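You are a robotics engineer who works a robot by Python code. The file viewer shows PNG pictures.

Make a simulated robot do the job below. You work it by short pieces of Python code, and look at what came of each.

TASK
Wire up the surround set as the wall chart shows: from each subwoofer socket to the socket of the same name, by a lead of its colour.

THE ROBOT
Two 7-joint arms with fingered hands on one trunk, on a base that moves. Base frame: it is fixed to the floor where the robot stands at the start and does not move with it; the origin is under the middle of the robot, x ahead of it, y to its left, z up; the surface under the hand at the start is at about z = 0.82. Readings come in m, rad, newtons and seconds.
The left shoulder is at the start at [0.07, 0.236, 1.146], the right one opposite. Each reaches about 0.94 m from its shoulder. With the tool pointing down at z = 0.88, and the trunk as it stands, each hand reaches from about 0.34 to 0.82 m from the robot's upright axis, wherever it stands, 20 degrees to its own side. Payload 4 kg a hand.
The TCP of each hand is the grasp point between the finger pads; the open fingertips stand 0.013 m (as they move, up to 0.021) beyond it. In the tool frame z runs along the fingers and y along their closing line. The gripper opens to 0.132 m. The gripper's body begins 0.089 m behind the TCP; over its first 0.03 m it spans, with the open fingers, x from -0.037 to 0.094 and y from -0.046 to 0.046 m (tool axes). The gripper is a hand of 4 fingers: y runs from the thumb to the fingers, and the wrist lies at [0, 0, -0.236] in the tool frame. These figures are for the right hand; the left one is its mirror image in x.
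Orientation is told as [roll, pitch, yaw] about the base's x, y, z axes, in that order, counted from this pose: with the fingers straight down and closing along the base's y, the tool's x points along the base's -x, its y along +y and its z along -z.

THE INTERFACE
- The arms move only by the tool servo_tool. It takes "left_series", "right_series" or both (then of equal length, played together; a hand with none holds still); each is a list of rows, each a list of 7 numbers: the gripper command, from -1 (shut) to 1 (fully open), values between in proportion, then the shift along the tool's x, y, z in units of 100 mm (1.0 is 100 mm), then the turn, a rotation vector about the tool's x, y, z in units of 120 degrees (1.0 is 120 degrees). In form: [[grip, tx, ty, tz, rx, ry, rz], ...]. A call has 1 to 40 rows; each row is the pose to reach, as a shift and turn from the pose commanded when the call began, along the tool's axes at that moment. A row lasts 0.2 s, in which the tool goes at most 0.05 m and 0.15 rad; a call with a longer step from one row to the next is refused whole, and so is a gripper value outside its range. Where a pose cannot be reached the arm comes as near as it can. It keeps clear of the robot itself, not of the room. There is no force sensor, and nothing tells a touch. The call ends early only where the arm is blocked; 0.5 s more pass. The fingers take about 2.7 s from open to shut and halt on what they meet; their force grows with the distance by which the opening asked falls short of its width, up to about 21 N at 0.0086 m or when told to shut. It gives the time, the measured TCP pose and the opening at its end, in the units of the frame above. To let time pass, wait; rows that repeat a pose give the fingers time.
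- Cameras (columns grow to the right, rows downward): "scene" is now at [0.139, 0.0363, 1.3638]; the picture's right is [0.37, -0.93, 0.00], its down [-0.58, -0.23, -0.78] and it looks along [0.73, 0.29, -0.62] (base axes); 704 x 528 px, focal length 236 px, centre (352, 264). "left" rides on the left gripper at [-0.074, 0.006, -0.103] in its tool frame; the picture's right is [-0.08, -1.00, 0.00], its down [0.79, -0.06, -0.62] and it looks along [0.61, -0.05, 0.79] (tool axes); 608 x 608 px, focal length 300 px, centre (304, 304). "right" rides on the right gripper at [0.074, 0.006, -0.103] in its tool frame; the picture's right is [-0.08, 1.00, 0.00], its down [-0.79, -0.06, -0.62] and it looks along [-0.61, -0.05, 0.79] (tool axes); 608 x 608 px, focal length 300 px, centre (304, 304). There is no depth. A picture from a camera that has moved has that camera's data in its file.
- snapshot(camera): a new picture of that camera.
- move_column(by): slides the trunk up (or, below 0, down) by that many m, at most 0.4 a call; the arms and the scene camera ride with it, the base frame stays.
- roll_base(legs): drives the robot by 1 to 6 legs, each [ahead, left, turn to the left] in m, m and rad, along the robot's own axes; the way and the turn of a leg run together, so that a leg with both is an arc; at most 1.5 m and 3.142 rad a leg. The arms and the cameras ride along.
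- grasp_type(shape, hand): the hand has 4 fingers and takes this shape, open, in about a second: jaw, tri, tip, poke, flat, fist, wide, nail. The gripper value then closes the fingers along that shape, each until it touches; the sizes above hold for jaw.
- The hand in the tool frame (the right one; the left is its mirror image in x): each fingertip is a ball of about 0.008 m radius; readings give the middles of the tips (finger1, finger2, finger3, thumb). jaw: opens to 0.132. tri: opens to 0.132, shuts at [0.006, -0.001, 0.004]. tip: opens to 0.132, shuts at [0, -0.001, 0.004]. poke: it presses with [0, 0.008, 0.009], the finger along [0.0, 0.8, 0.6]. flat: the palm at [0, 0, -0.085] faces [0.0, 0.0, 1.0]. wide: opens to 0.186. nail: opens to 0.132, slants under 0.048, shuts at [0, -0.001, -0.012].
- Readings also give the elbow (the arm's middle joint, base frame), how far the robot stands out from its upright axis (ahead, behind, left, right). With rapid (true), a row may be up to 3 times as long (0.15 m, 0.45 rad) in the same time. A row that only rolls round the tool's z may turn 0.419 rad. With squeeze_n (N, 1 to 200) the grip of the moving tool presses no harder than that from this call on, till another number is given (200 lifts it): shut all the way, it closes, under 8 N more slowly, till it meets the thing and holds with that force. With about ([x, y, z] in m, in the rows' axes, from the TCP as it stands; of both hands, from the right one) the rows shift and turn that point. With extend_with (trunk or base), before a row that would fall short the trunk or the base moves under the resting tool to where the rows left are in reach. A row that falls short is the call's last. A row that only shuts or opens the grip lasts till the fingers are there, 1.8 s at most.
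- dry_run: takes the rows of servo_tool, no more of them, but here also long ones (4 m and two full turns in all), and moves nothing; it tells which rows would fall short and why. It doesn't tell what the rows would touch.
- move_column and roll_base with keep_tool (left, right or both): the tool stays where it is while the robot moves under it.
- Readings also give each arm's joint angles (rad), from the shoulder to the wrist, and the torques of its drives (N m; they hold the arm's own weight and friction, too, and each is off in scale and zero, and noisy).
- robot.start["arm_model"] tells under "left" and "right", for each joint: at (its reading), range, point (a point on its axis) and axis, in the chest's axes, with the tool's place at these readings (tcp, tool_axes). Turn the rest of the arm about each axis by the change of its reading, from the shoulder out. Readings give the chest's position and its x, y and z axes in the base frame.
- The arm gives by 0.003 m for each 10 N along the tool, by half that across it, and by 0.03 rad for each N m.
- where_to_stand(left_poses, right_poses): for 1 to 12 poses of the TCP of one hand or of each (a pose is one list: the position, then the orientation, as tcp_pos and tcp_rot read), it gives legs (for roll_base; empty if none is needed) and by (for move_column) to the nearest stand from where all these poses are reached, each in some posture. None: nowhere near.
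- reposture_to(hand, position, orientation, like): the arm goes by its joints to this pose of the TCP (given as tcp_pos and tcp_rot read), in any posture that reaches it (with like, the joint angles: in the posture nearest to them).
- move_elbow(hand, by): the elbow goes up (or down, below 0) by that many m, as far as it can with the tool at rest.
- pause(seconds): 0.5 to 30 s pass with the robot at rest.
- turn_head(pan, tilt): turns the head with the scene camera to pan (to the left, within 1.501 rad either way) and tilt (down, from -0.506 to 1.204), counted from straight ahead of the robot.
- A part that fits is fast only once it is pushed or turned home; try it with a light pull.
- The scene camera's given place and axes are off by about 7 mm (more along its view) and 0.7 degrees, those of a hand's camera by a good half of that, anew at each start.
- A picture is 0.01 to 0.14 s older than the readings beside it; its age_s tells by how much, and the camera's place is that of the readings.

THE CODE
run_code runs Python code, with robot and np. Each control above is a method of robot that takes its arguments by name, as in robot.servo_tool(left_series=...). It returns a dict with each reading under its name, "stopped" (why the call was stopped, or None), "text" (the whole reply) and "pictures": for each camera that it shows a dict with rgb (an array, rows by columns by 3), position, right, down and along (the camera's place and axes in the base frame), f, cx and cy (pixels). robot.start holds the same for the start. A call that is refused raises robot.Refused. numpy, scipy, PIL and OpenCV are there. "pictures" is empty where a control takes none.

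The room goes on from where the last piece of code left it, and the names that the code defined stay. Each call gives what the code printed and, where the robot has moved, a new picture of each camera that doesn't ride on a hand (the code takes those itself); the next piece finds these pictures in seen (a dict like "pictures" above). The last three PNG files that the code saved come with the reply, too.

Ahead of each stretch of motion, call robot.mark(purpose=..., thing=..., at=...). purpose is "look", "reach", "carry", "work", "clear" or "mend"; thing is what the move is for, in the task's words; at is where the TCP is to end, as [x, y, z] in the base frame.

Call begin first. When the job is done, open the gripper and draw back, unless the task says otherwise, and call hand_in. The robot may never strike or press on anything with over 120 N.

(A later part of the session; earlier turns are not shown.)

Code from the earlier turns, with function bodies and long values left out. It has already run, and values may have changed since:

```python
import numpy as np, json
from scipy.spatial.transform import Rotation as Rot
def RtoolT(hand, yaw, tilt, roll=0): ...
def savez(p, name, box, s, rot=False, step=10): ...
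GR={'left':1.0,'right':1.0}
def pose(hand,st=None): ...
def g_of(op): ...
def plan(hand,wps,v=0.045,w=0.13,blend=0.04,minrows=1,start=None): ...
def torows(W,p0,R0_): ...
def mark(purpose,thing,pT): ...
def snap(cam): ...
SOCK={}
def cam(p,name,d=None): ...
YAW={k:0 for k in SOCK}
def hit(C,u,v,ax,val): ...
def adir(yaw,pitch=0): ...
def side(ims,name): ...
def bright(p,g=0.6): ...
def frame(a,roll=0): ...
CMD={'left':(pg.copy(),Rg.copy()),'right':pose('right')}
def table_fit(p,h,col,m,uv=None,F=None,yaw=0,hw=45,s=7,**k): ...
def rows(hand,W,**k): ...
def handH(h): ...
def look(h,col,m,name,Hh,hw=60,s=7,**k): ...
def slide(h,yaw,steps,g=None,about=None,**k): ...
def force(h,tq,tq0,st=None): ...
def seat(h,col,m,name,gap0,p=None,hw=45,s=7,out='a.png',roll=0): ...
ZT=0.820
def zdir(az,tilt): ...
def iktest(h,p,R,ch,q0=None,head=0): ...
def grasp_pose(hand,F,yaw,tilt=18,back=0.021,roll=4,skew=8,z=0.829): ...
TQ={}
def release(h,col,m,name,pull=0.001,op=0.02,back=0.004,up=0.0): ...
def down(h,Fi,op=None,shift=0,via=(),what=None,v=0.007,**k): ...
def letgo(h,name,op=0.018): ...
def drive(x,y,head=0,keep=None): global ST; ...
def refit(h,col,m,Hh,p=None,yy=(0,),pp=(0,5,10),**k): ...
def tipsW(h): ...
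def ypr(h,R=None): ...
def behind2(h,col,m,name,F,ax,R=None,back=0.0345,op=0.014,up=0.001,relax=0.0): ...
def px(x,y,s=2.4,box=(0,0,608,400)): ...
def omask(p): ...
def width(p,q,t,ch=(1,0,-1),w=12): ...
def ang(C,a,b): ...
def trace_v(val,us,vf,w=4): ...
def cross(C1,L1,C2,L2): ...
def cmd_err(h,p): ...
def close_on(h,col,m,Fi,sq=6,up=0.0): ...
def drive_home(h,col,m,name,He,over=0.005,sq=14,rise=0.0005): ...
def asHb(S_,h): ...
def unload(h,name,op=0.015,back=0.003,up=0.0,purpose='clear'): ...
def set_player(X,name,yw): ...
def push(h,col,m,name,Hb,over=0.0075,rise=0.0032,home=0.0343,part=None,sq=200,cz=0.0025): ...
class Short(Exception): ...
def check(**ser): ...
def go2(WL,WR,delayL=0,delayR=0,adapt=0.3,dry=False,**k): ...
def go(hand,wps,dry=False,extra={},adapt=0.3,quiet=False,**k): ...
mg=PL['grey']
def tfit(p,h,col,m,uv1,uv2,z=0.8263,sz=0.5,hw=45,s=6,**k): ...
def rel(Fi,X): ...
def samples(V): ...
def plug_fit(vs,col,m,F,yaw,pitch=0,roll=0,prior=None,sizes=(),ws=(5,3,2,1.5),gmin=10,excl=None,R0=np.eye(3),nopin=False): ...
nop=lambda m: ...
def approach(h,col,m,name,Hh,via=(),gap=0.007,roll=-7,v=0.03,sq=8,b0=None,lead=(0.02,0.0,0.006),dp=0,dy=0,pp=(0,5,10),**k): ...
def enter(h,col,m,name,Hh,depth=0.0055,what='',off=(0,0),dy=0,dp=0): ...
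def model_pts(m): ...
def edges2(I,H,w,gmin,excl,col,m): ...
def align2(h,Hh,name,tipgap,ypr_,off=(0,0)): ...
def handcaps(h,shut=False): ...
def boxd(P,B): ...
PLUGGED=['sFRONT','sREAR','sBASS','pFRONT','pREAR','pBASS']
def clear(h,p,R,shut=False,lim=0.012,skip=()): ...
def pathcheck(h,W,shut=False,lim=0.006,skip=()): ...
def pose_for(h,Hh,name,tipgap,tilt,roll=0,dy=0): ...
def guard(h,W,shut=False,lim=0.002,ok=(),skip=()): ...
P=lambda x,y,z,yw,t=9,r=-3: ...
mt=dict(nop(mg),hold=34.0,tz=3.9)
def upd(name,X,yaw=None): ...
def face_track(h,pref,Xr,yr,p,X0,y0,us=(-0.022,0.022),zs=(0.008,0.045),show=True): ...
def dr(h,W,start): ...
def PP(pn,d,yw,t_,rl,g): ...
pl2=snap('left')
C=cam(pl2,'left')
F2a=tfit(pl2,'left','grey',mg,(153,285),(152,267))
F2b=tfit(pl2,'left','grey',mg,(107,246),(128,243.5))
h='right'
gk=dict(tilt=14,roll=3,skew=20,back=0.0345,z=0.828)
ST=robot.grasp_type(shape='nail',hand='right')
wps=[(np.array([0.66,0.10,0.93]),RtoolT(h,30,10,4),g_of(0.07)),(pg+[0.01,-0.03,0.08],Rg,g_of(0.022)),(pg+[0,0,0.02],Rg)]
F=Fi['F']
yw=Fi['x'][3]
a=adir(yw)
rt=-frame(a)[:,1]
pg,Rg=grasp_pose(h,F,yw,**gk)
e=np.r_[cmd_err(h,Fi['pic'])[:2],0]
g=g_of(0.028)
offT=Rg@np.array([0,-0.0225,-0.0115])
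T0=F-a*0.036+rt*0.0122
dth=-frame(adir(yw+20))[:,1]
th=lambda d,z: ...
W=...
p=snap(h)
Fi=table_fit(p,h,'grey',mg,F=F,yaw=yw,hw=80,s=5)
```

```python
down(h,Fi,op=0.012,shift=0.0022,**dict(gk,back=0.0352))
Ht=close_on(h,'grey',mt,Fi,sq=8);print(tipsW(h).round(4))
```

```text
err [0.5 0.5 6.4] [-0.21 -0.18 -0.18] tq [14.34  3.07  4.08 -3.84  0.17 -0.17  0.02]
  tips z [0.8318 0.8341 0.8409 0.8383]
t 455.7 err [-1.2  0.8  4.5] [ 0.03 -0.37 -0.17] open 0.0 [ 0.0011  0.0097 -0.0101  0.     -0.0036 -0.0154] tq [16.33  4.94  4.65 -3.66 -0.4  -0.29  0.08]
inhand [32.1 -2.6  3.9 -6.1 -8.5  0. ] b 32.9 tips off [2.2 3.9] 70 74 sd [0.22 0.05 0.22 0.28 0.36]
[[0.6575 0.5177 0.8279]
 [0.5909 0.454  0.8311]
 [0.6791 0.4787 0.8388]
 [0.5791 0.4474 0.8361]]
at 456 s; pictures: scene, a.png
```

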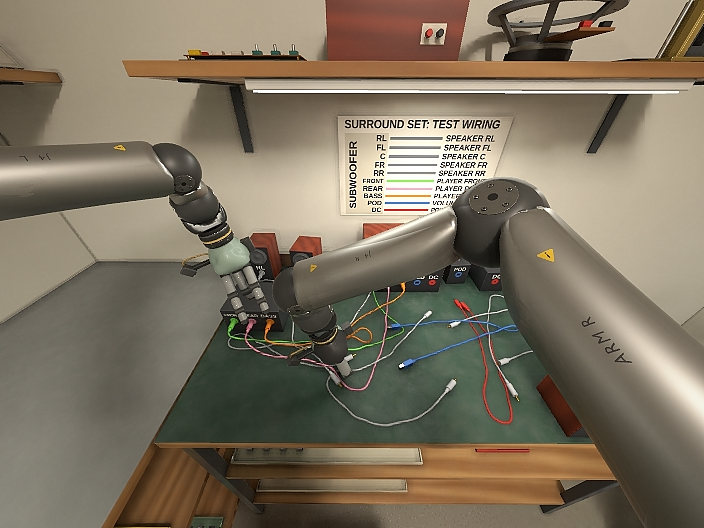

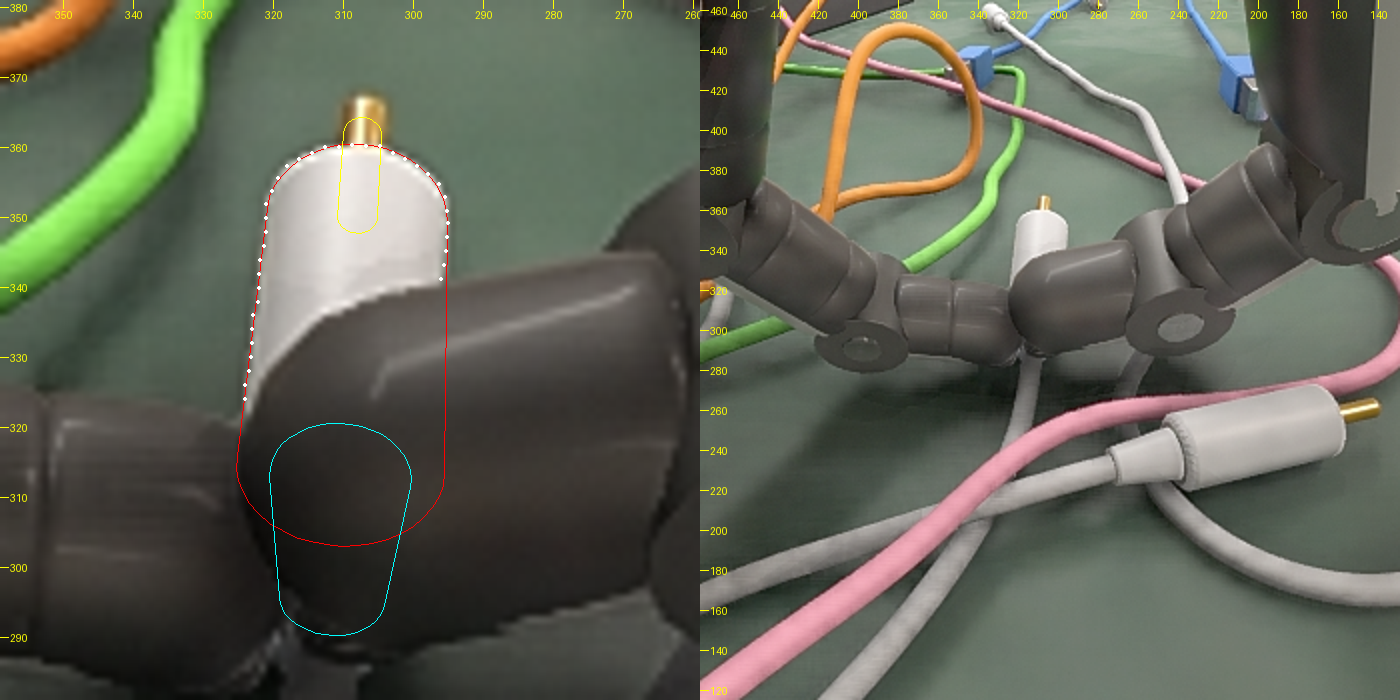

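```python
p,R=CMD[h];mark('mend','grey lead plug for subwoofer FL',p);g=g_of(0.013)
rows(h,[(p+[0,0,0.008],R,-1),(p+[0,0,0.015],R,g_of(0.004)),(p+[0,0,0.015],R,g)]);print(tipsW(h).round(4))
p=snap(h);Fi=table_fit(p,h,'grey',mg,F=(0.597,0.419,0.826),yaw=-66,hw=80,s=5);Fi['pic']=p
side([Fi['im'],savez(bright(p,0.8),'r.png',(200,180,400,380),4,True,20)],'a.png')
```

```text
t 457.3 err [-0.5 -0.3  1.3] [-0.26 -0.09 -0.26] open 0.0122 [-0.0002  0.014  -0.0111 -0.0001 -0.0165 -0.0118] tq [18.85  4.29  6.79 -4.52 -0.57 -0.32  0.08]
[[0.6589 0.5169 0.8402]
 [0.5959 0.4542 0.8443]
 [0.6825 0.4798 0.8529]
 [0.5694 0.4391 0.8441]]
grey [598.5 415.6 826.1 -64.6   0.    0. ] 19 35
at 457 s; pictures: scene, r.png, a.png
```

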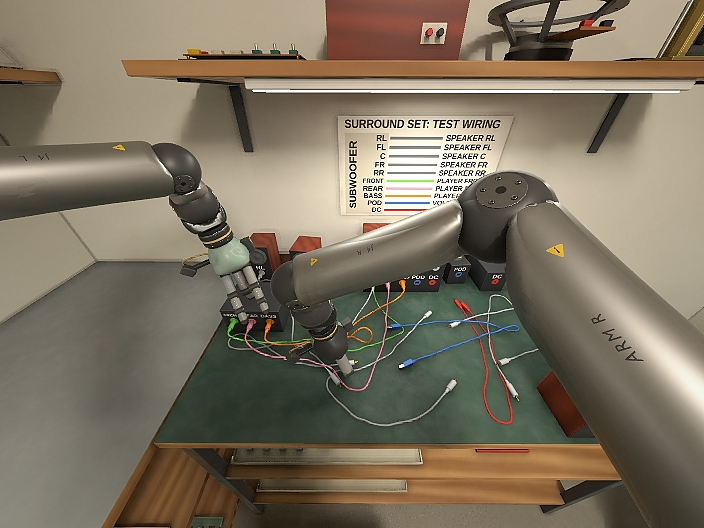

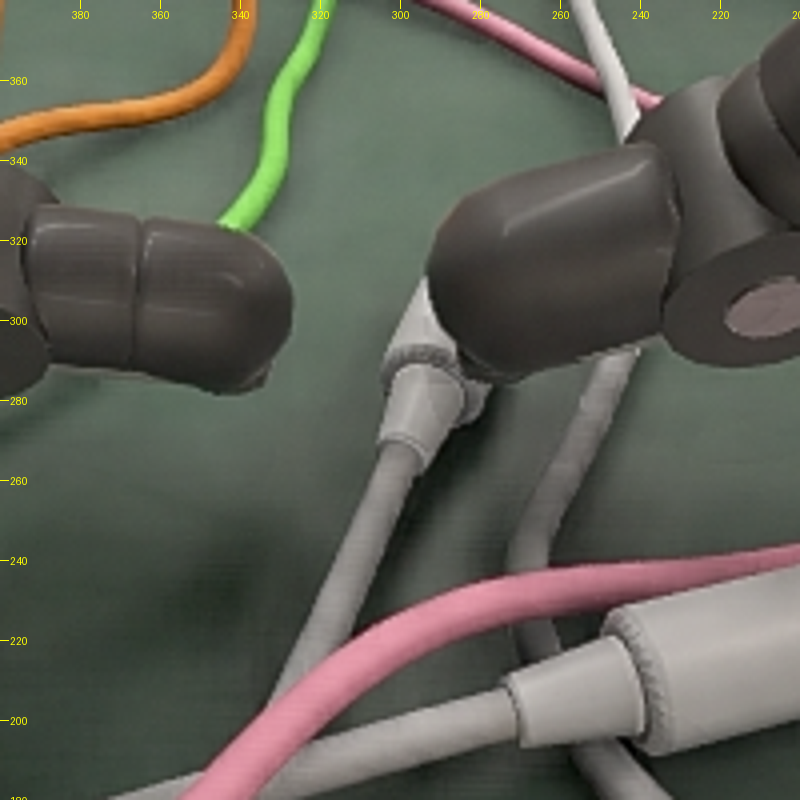

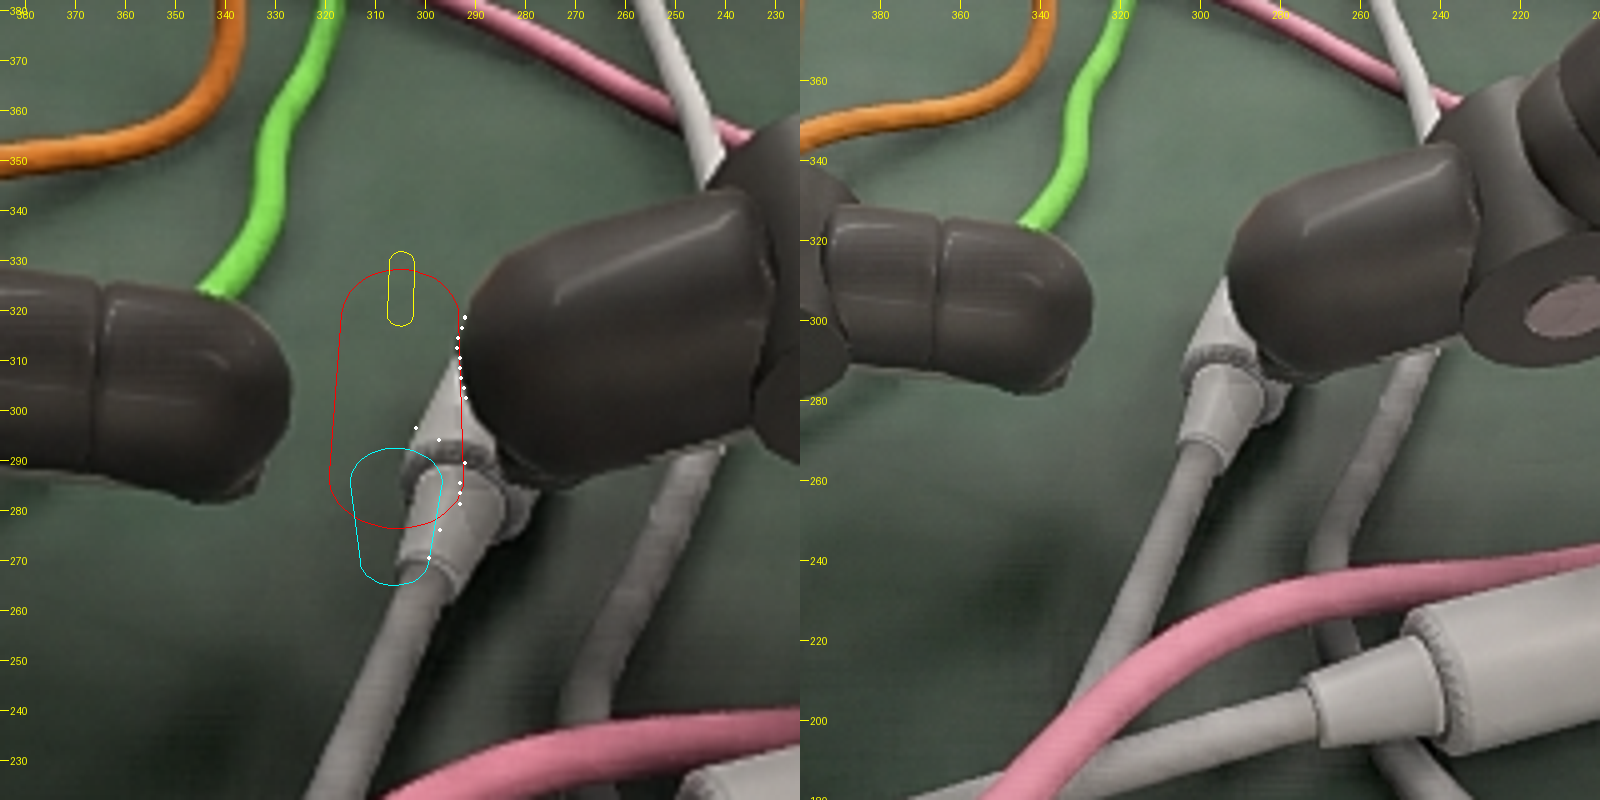

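```python
p=Fi['pic'];Fi=table_fit(p,h,'grey',mg,F=(0.585,0.411,0.826),yaw=-80,hw=60,s=6);Fi['pic']=p;Fi['im'].save('b.png')
assert Fi['n']>50
down(h,Fi,op=0.012,shift=0.0005,**dict(gk,back=0.036,skew=11,z=0.8275))
Ht=close_on(h,'grey',mt,Fi,sq=8);print(tipsW(h).round(4))
```

```text
grey [585.2 412.9 826.1 -80.7  -0.    0. ] 79 102
  err [ 0.1 -0.1  4.3] [0.01 0.   0.08] tq [16.78  4.51  5.62 -4.24  0.29 -0.58  0.13]
  tips z [0.8278 0.8309 0.8395 0.8329]
t 460.4 err [1.9 0.5 4.6] [ 0.19 -0.47  0.14] open 0.0009 [-0.0004  0.004  -0.0114  0.0001 -0.0162 -0.0125] tq [15.55  3.92  5.04 -3.23  0.02  0.14  0.02]
inhand [ 32.2  -5.5   0.9  -0.2 -12.3   0. ] b 33.7 tips off [-0.7  4. ] 84 85 sd [0.12 0.05 0.12 0.27 0.16]
[[0.6694 0.5032 0.8254]
 [0.5885 0.4499 0.8313]
 [0.6829 0.4608 0.8363]
 [0.5693 0.4435 0.8315]]
at 461 s; pictures: scene, b.png, a.png
```

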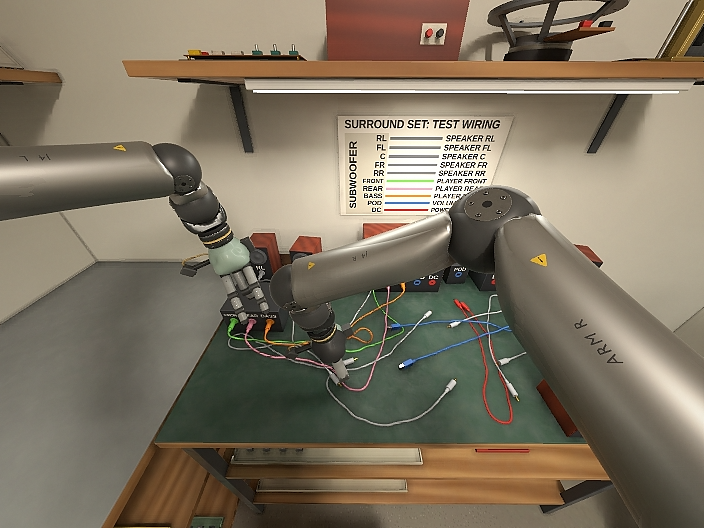

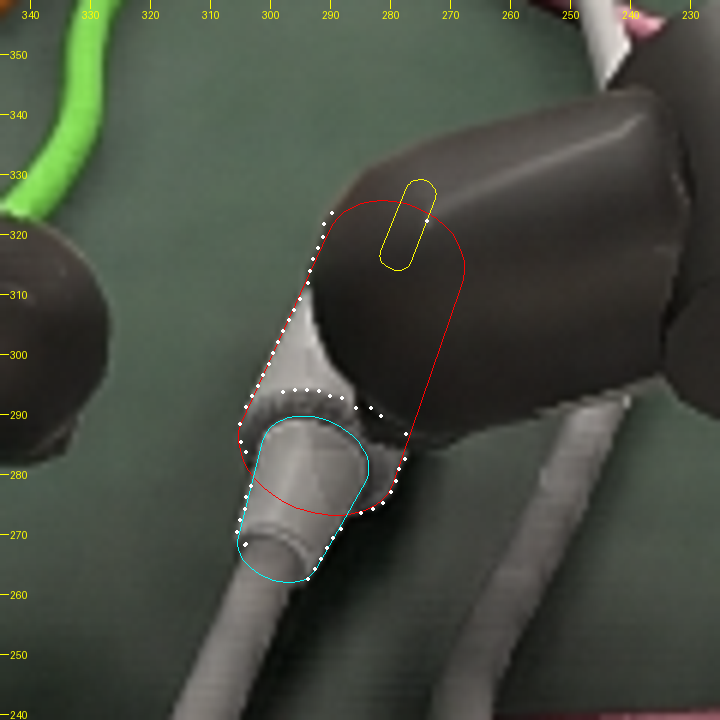

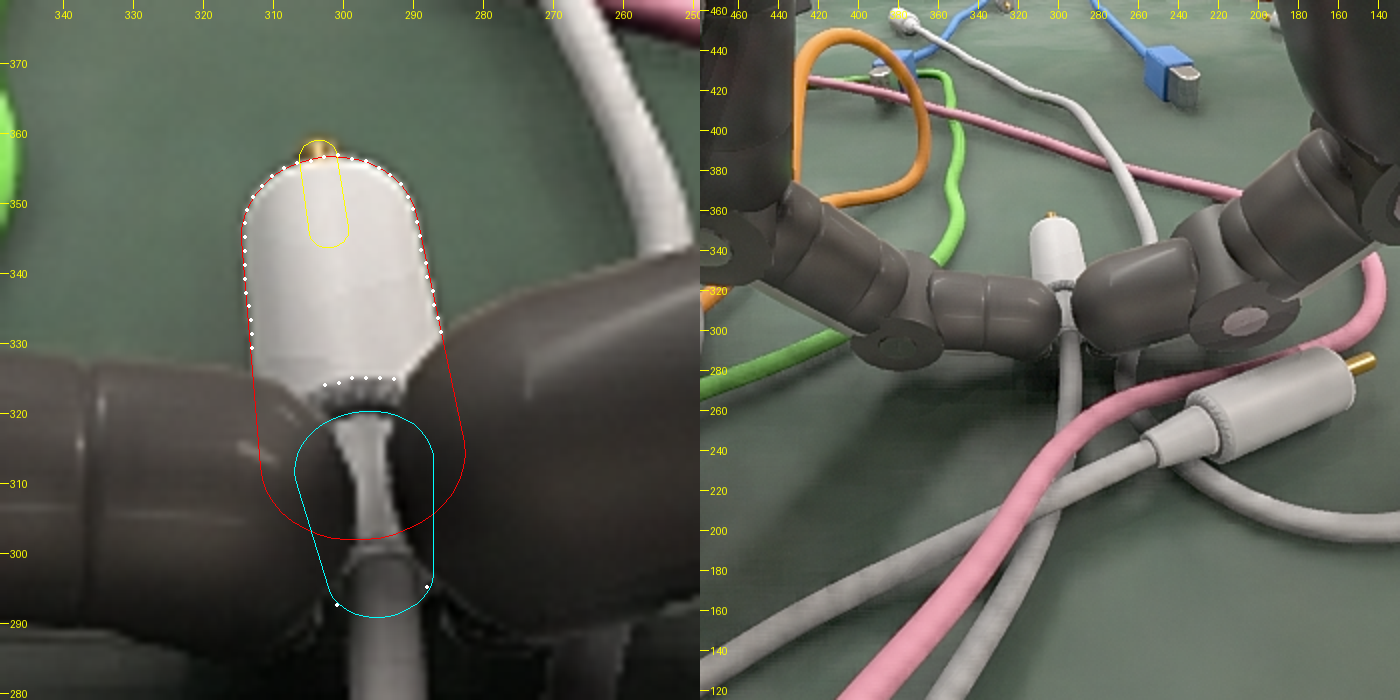

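```python
p,R=CMD[h];mark('carry','grey lead to subwoofer FL',SOCK['sFL']-[0.05,0,0.008])
wps=[(p+[0.001,-0.002,0.03],R),(np.array([0.61,0.375,0.895]),RtoolT(h,-50,12,6)),(np.array([0.69,0.305,0.935]),RtoolT(h,-15,10,10)),(np.array([0.765,0.292,0.94]),RtoolT(h,0,9,12))]
W=plan(h,wps,start=CMD[h],v=0.03,blend=0.03);guard(h,W,True,lim=0.004)
go(h,wps,v=0.03,blend=0.03,extra=dict(squeeze_n=16))
Ht=refit(h,'grey',mt,Ht,pp=(0,4,8));pl2=snap('left');savez(bright(pl2,0.8),'l.png',(60,60,360,460),3,True,20)
```

```text
right t 463.8 p [0.7651 0.2922 0.9416] open 0.0 q [ 2.09  0.38 -2.21  1.38 -0.93  0.52  1.11] elb [0.46 0.08 1.3 ] stopped None
  err [0.1 0.2 1.6] [ 0.1  -0.48 -0.12] tq [22.61  1.17  7.24 -5.99  0.29 -0.27  0.08]
inhand [33.7 -5.4  8.5 -2.   3.1  0. ] b 33.7 tips off [-0.9  4. ] 75 82 sd [0.11 0.06 0.34 0.29 0.61]
at 464 s; pictures: scene, a.png, l.png
```

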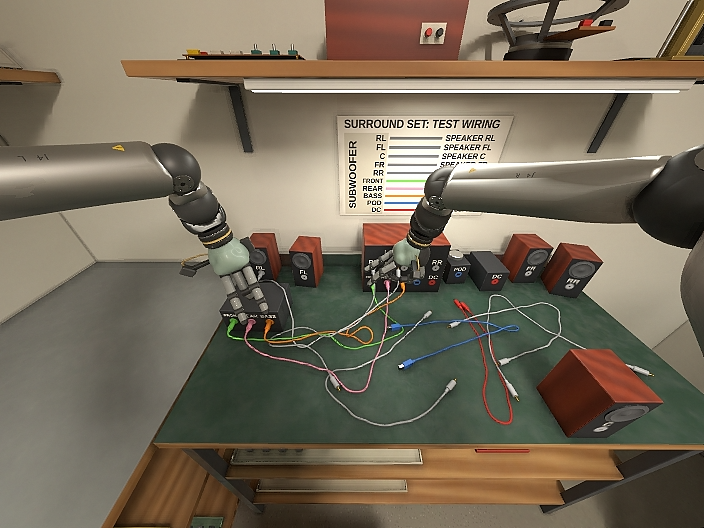

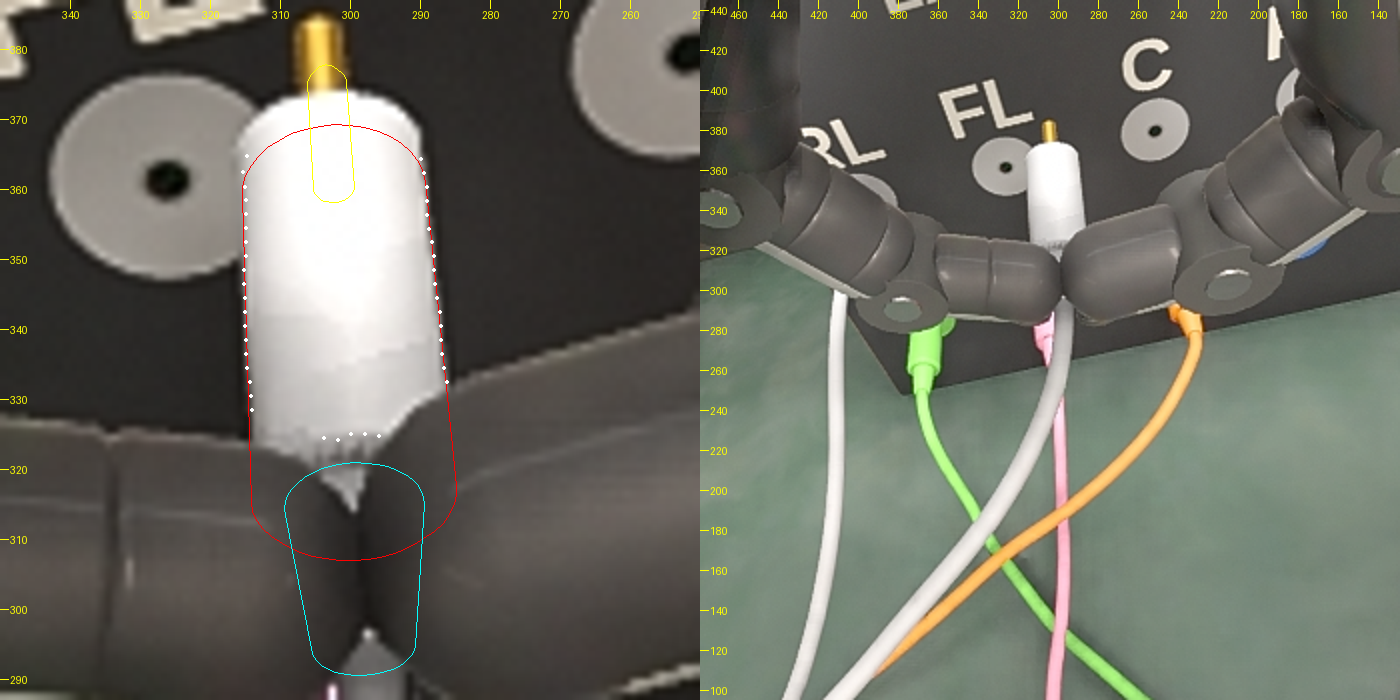

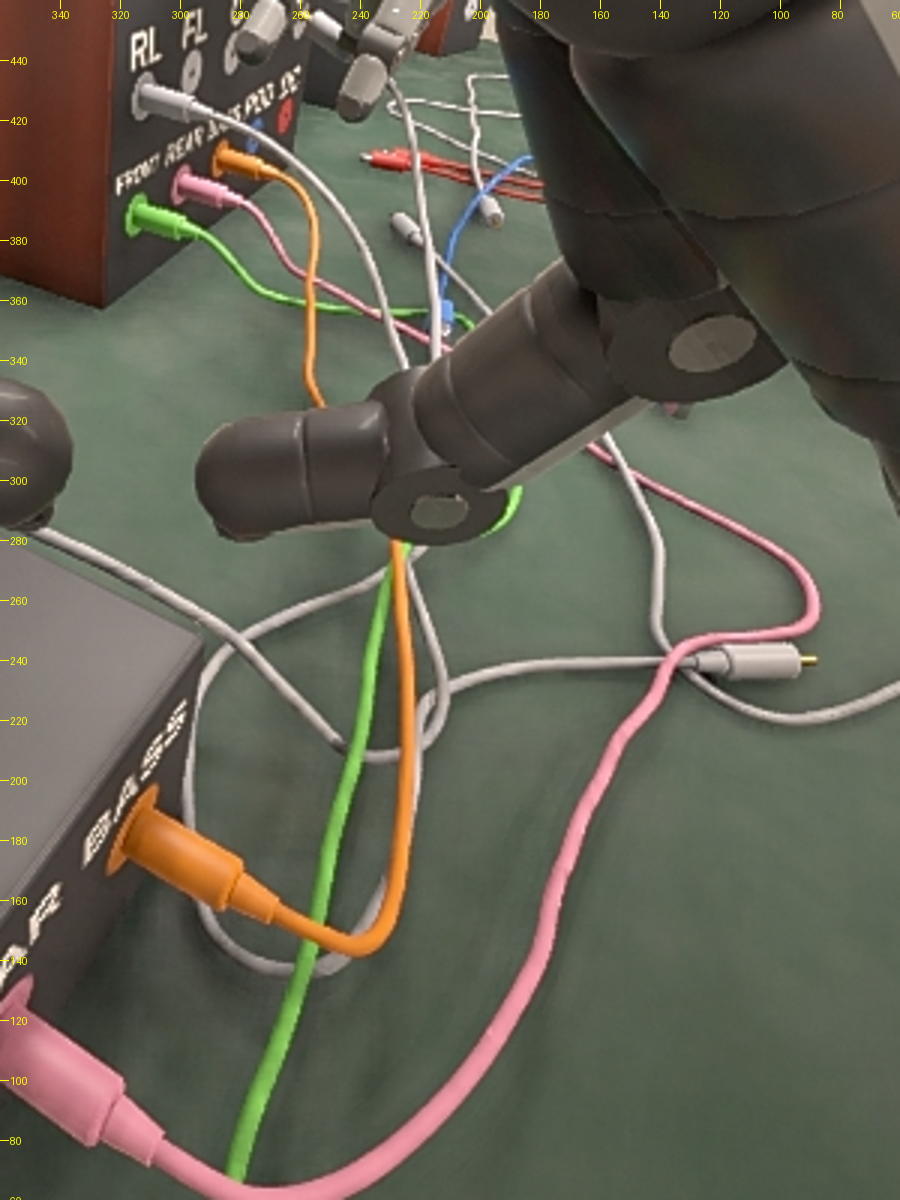

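```python
mtp=dict(mg,hold=34.0,tz=3.9)
Ht=refit(h,'grey',mtp,Ht,p=Ht['pic'],pp=(4,8,12,16));print(ypr(h))
```

```text
inhand [33.6 -5.  11.9 -0.7  9.1 -0. ] b 33.3 tips off [-0.6  4. ] 117 136 sd [0.12 0.03 0.12 0.16 0.22]
[-0.   9.5 12.1]
at 464 s; pictures: a.png
```

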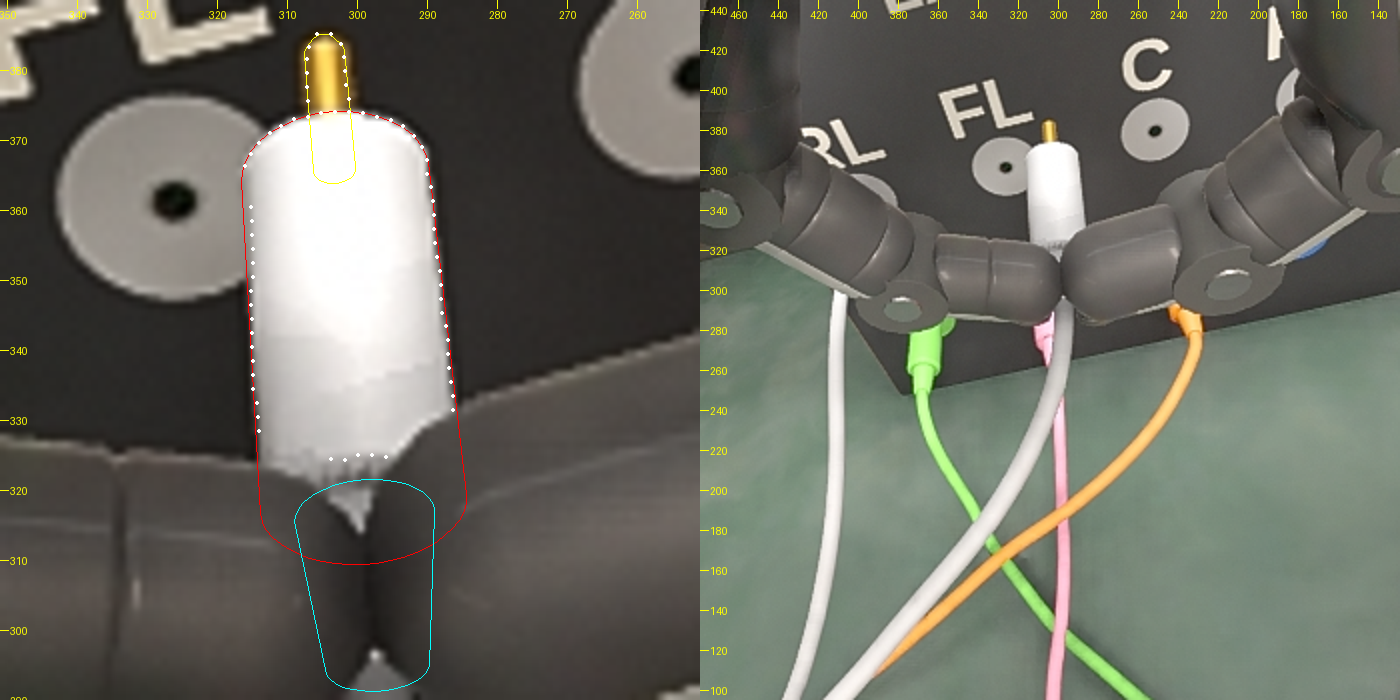

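```python
Ht['m']=mtp
p1,R1_=pose_for(h,Ht,'sFL',0.005,0.5,12,dy=1);print(p1,ypr(h,R1_))
wps=[(p1+[-0.012,0.0,0.022],R1_),(p1,R1_)]
W=plan(h,wps,start=CMD[h],v=0.014,w=0.08,blend=0.008);pathcheck(h,W,True,lim=0.007);guard(h,W,True,lim=0.001)
go(h,wps,v=0.014,w=0.08,blend=0.008,extra=dict(squeeze_n=200))
Ha=look(h,'grey',mtp,'sFL',refit(h,'grey',mtp,Ht,pp=(-4,0,4,8)),ws=(3,2,1.5));print(ypr(h))
```

```text
[0.8012 0.3082 0.9124] [ 3.6  0.5 12. ]
right t 465.9 p [0.8009 0.3062 0.9127] open 0.0 q [ 1.92  0.1  -2.35  0.85 -1.    0.89  0.84] elb [0.5  0.17 1.25] stopped None
  err [-0.3 -2.   0.3] [-0.02 -0.03 -0.18] tq [25.93  2.11  4.47 -6.54  0.   -0.03  0.08]
inhand [34.4 -5.  10.9 -0.7  5.9 -0. ] b 34.3 tips off [-0.6  3.9] 111 122 sd [0.22 0.03 0.19 0.17 0.38]
inhand [34.4 -5.  10.9 -0.6  5.9 -0. ] b 34.3 tips off [-0.6  3.9] 111 125 sd [0.17 0.03 0.16 0.17 0.31]
ring [0.8503 0.3022 0.9255] share 0.89 | tip->hole by size [ 4.4 -0.   2.4] by plane [5.1 0.1 1.9] plug yaw/pitch [1.4 6.3]
[ 3.5  0.5 12. ]
at 466 s; pictures: scene, a.png
```

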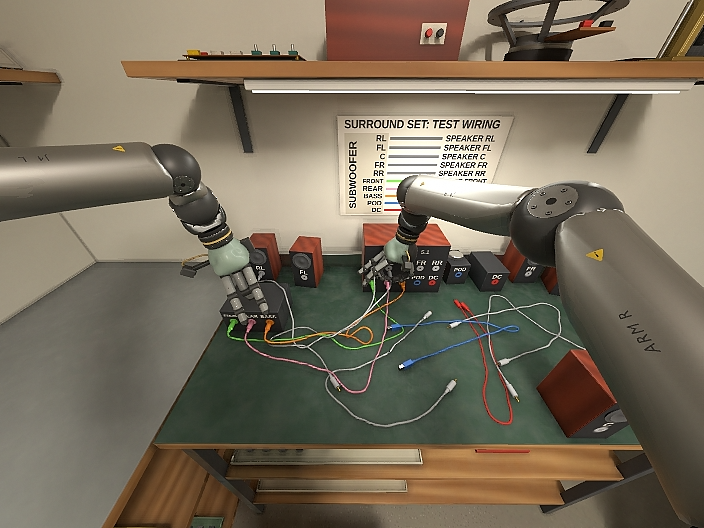

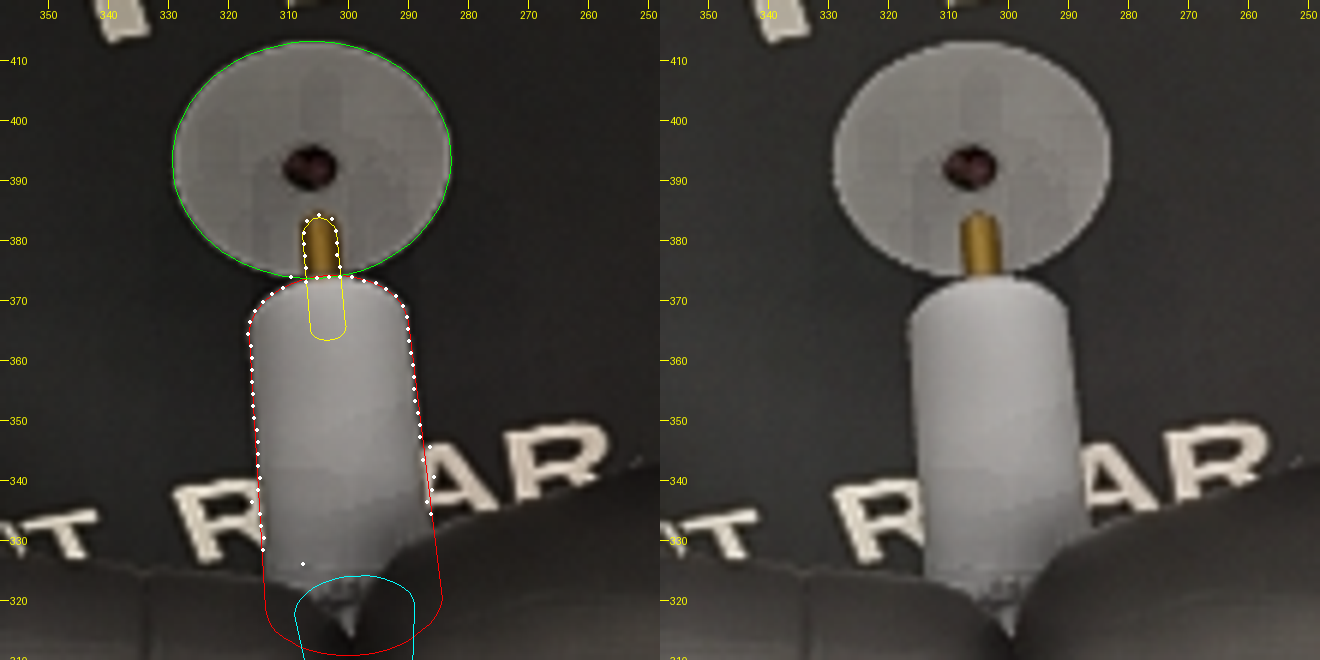

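```python
def enter2(h,col,m,name,Ha,ypr_end,depth=0.007,d1=0.004,what='',off=(0,0),lim=0.001,ok=()):
    a=adir(YAW[name]);Sx=frame(a);p,R=CMD[h];X=0.6*Ha['X']+0.4*Ha['Xp'];X=X+Sx@np.r_[0,off]/1000;gap=(X-Ha['tip'])@a
    sh=X-a*gap-Ha['tip'];tail=Ha['Fw']-Ha['Rp'][:,0]*m['hold'];tail=Ha['Fw']-Ha['Rp'][:,0]*m['hold']/1000;tt=Ha['Rw'].T@(tail-Ha['pw'])
    W=[(p+sh*0.6+a*max(0,gap-0.002)*0.4,R,-1),(p+sh+a*max(0,gap-0.002),R,-1)]+[(p+sh+a*(gap+t),R,-1) for t in (0.001,d1)]
    Q=RtoolT(h,*ypr_end)@Ha['Rw'].T;Rn=Q@R;e=p-Ha['pw'];t0=tail+sh+a*(gap+d1);L=m['hold']/1000+m['Lp'];t1=X-a*(L-d1-0.001)
    rv=Rot.from_matrix(Q).as_rotvec();n=max(1,int(np.ceil(max(np.linalg.norm(rv)/0.05,np.linalg.norm(t1-t0)/0.003))))
    for t in np.linspace(0,1,n+1)[1:]:
        Qt=Rot.from_rotvec(rv*t).as_matrix();W.append((t0+(t1-t0)*t-Qt@Ha['Rw']@tt+e,Qt@R,-1))
    n=int(np.ceil((depth-d1-0.001)/0.003));q=W[-1][0]
    W+=[(q+a*(depth-d1-0.001)*(i+1)/n,Rn,-1) for i in range(n)]
    pathcheck(h,W[-1:],True,lim=0.005);guard(h,W,True,lim=lim,ok=ok);check(**{h+'_series':torows(W,*CMD[h])})
    mark('work',what,W[-1][0]);TQ[h]=np.array(ST[h+'_joint torques']);rows(h,W,squeeze_n=200);print('  force',force(h,ST[h+'_joint torques'],TQ[h]))
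    pw,Rw=pose(h);H=handH(h);ah=H.T@Rw.T@a;x0=Ha['x'].copy();a0=adir(x0[3],x0[4]);x0[3]=np.degrees(np.arctan2(ah[1],ah[0]));x0[4]=np.degrees(np.arcsin(ah[2]));x0[:3]+=(ah-a0)*m['hold']
    return look(h,col,nop(m),name,refit(h,col,nop(m),dict(x=x0),pp=(0,3)),ws=(3,2,1.5))
He=enter2(h,'grey',mtp,'sFL',Ha,(4,5,12),what='grey plug into subwoofer FL',off=(0,-0.2))
```

```text
t 467.8 err [-3.8  0.2 -1.7] [-0.19  0.67  0.06] open 0.0 [ 0.0001  0.0033 -0.0089  0.0001 -0.013  -0.0119] tq [29.76  2.19  5.75 -9.57  1.41 -1.4   0.  ]
  force [7.9 0.5 3. ]
inhand [33.6 -7.   7.2 -3.5  1.3 -0.1] b 33.9 tips off [0. 4.] 77 98 sd [0.14 0.06 0.14 0.28 0.25]
inhand [33.6 -6.9  7.2 -3.5  1.2 -0.1] b 33.9 tips off [0. 4.] 75 97 sd [0.15 0.06 0.15 0.29 0.27]
ring [0.8498 0.3022 0.9268] share 0.75 | tip->hole by size [-3.7 -0.2 -0.6] by plane [-2.5 -0.1 -1.5] plug yaw/pitch [-0.5  4.6]
at 468 s; pictures: scene, a.png
```

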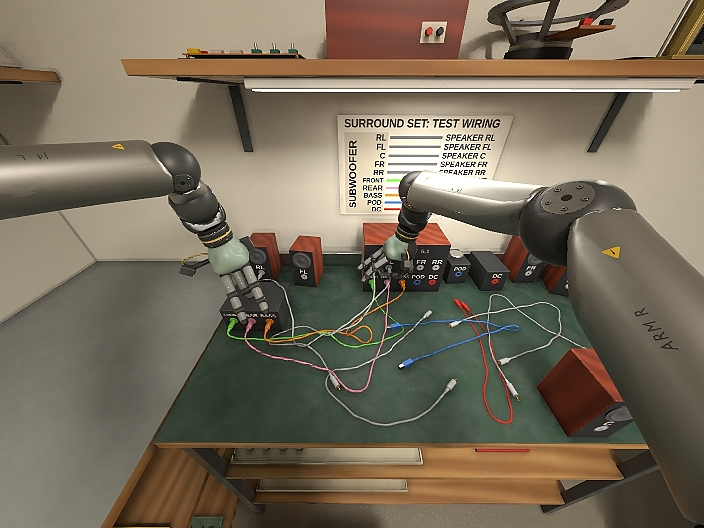

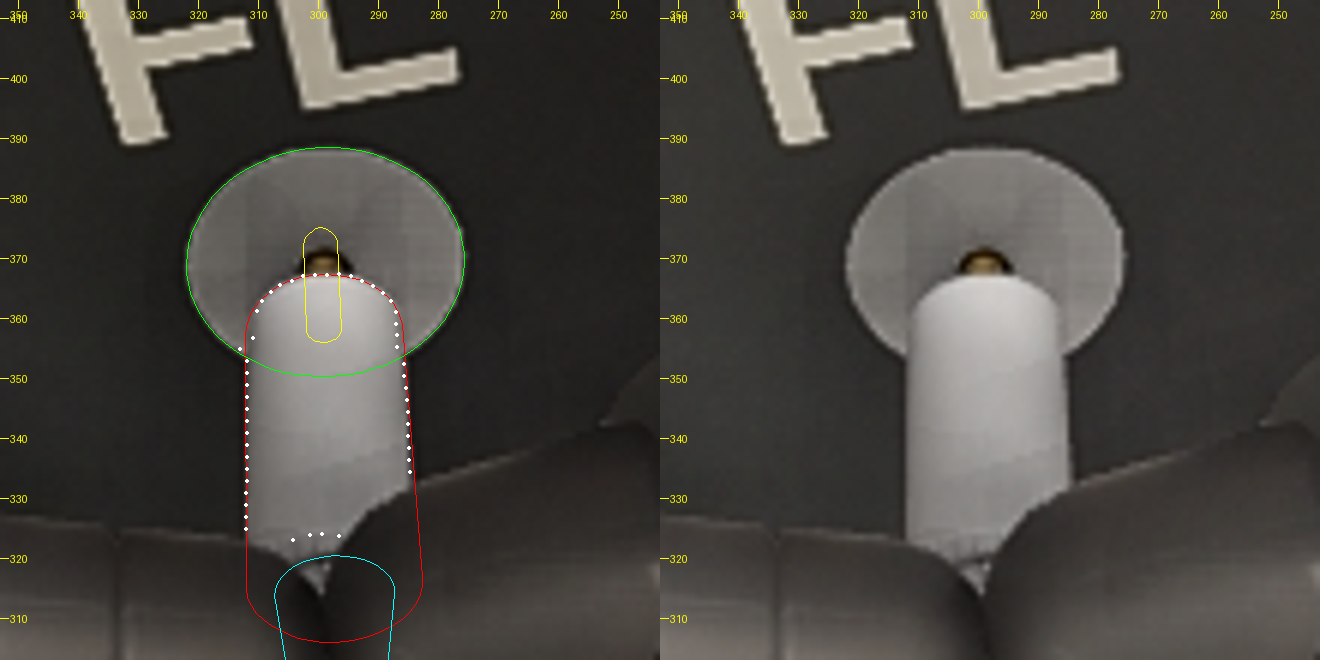

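```python
slide(h,0,[(0,0,2),(0.3,-0.2,3.6),(2.5,-0.3,3.6),(5,-0.3,3.3),(7.5,-0.3,3.2),(9.8,-0.3,3.2)]);print(force(h,ST[h+'_joint torques'],TQ[h]))
S_=seat(h,'grey',mt,'sFL',0.001,out='b.png')
```

```text
t 469.4 err [-6.4  1.2 -2. ] [-0.14  0.73  0.  ] open 0.0 [ 0.0001  0.0033 -0.0089  0.0001 -0.013  -0.0119] tq [ 30.78   3.44   3.88 -13.     2.75  -2.95  -0.11]
[17.   0.1  2.4]
gap 0.0 mm yaw/pitch [-3.2  0.6] 55 85 ring moved [-0.4 -0.2  1.4] share 0.75 tips [-35.2   0.1   5. ]
at 469 s; pictures: scene, b.png
```

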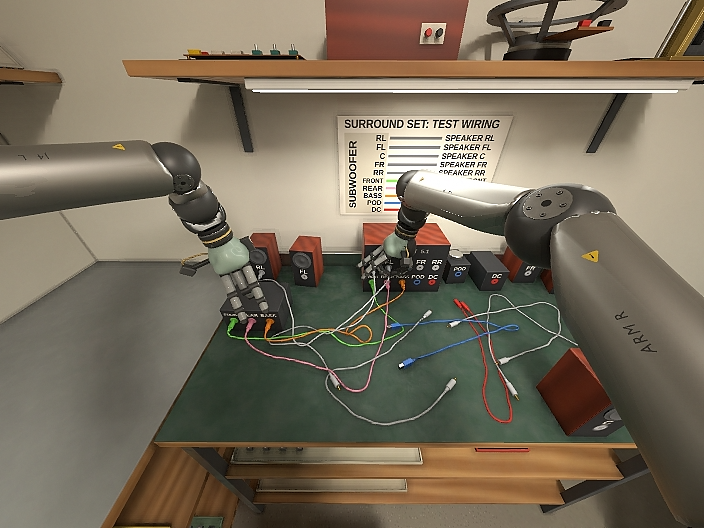

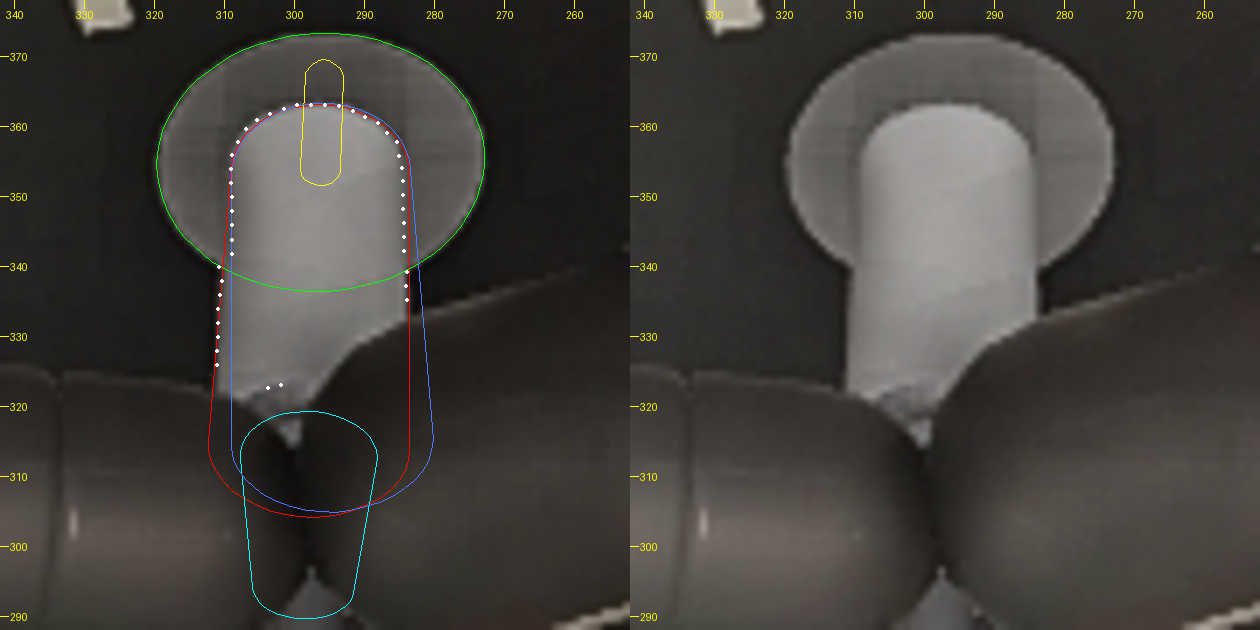

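```python
S_=release(h,'grey',mt,'sFL',pull=0.001,op=0.015,back=0.004,up=0.013);PLUGGED.append('sFL')
pl2=snap('left');savez(bright(pl2,0.8),'l.png',(60,120,330,330),4,True,20)
```

```text
t 470.2 err [ 1.2  0.7 -1.1] [-0.12  0.39  0.06] open 0.0 [ 0.0001  0.0033 -0.0089  0.0001 -0.013  -0.0119] tq [27.18  2.75  5.06 -6.86 -0.14  0.08  0.04]
  pull force [-0.9 -0.6  2.5]
t 471.8 err [-0.6  0.3  2.1] [-0.11  0.22  0.  ] open 0.015 [ 0.      0.0163 -0.011   0.0006 -0.0175 -0.0128] tq [25.09  2.33  5.29 -6.49  0.08  0.01  0.13]
gap -0.1 mm yaw/pitch [-3.3  0.2] 83 108 ring moved [-1.2 -0.4  1.8] share 0.64 tips [-42.1   3.7  22.8]
at 472 s; pictures: scene, b.png, l.png
```

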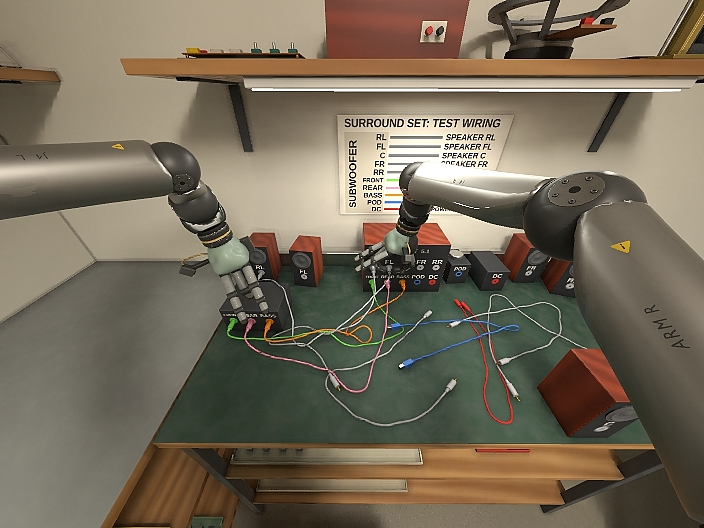

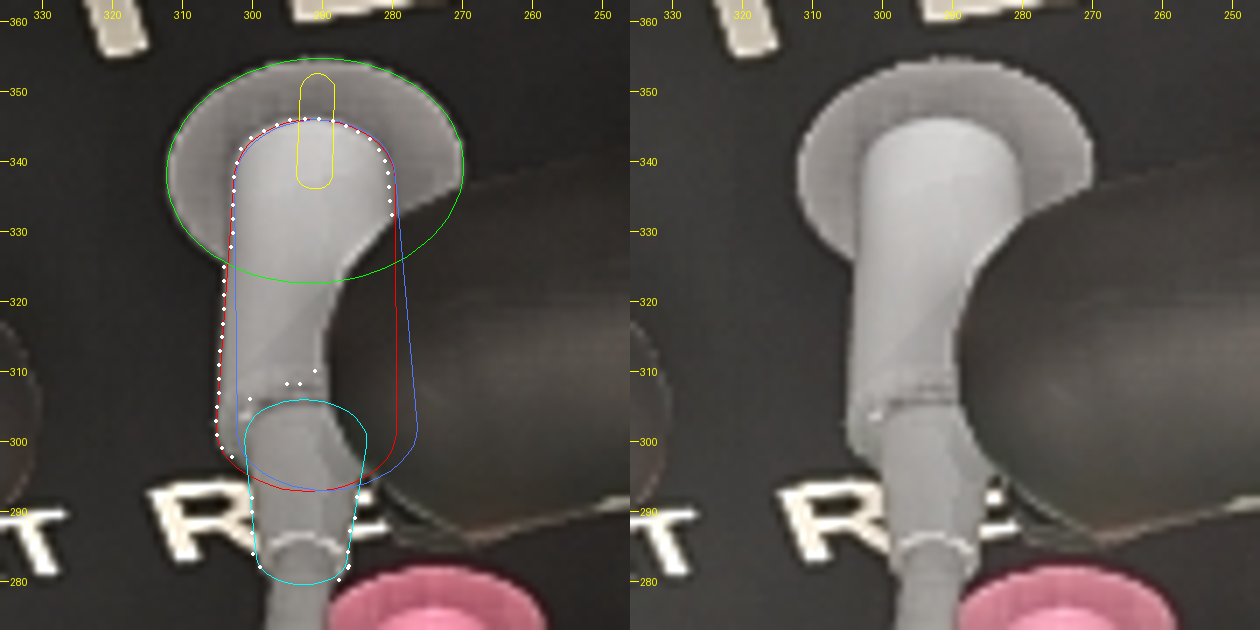

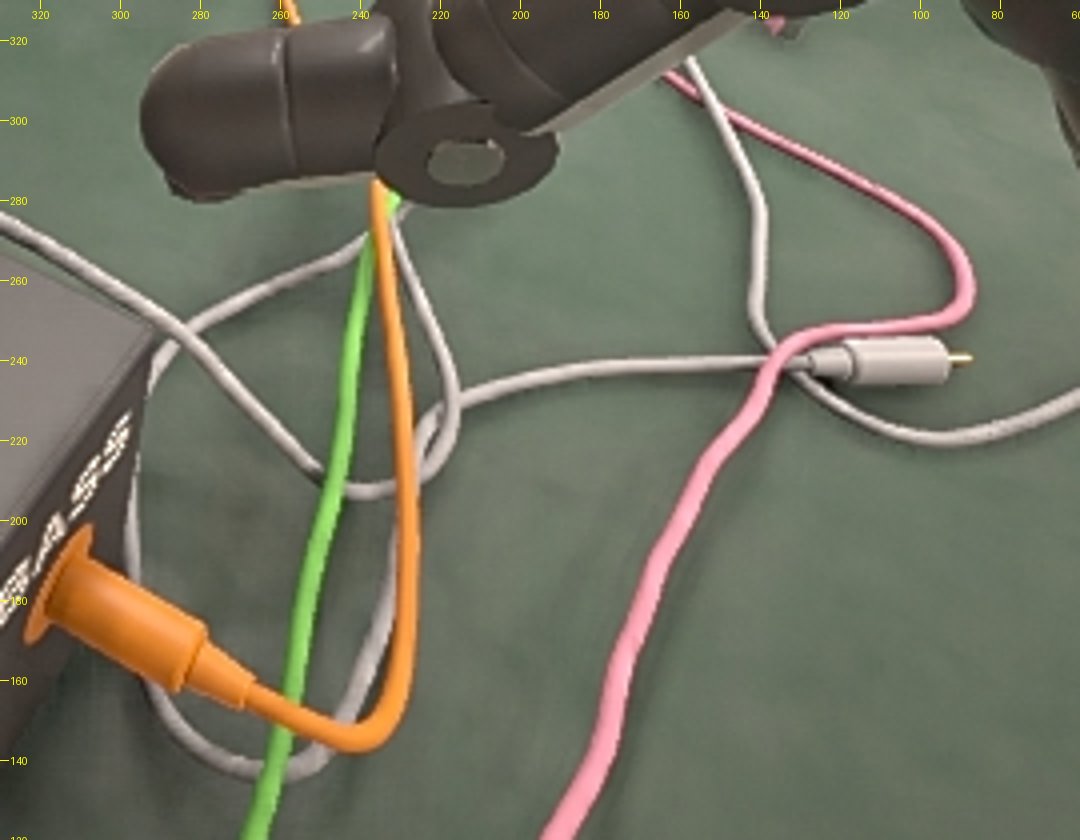

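```python
C=cam(pl2,'left');F2b=tfit(pl2,'left','grey',mg,(94,240),(118,239),sz=1.0);F2b['im'].save('a.png')
F=F2b['F'];yw=F2b['x'][3];Sx=frame(adir(yw))
loc=lambda uv,z:((Sx.T@(hit(C,*uv,2,z)-F))[:2]*1000*[-1,1]).round(0)
print('pink (back,left)',[loc(uv,z) for uv,z in [((150,215),.825),((140,232),.83),((135,241),.8315),((125,247),.828),((110,248),.824),((95,250),.8223),((89,256),.8223),((92,268),.8223)]])
print('G3',[loc(uv,0.8223) for uv in [(141,275),(141,250),(133,238),(120,227),(105,222),(90,221),(70,226)]])
print('own',[loc(uv,0.825) for uv in [(150,239),(180,238),(210,231)]])
```

```text
grey [ 522.3  450.9  826.3 -147.5    1.4    0. ] 68 85
pink (back,left) [array([ 74., -29.]), array([ 58., -13.]), array([48., -3.]), array([29.,  8.]), array([ 7., 13.]), array([-15.,  17.]), array([-28.,  26.]), array([-37.,  45.])]
G3 [array([20., 56.]), array([40., 17.]), array([40.,  0.]), array([ 33., -14.]), array([ 20., -20.]), array([  4., -21.]), array([-22., -15.])]
own [array([60., -0.]), array([94., -1.]), array([128., -10.])]
at 472 s; pictures: a.png
```

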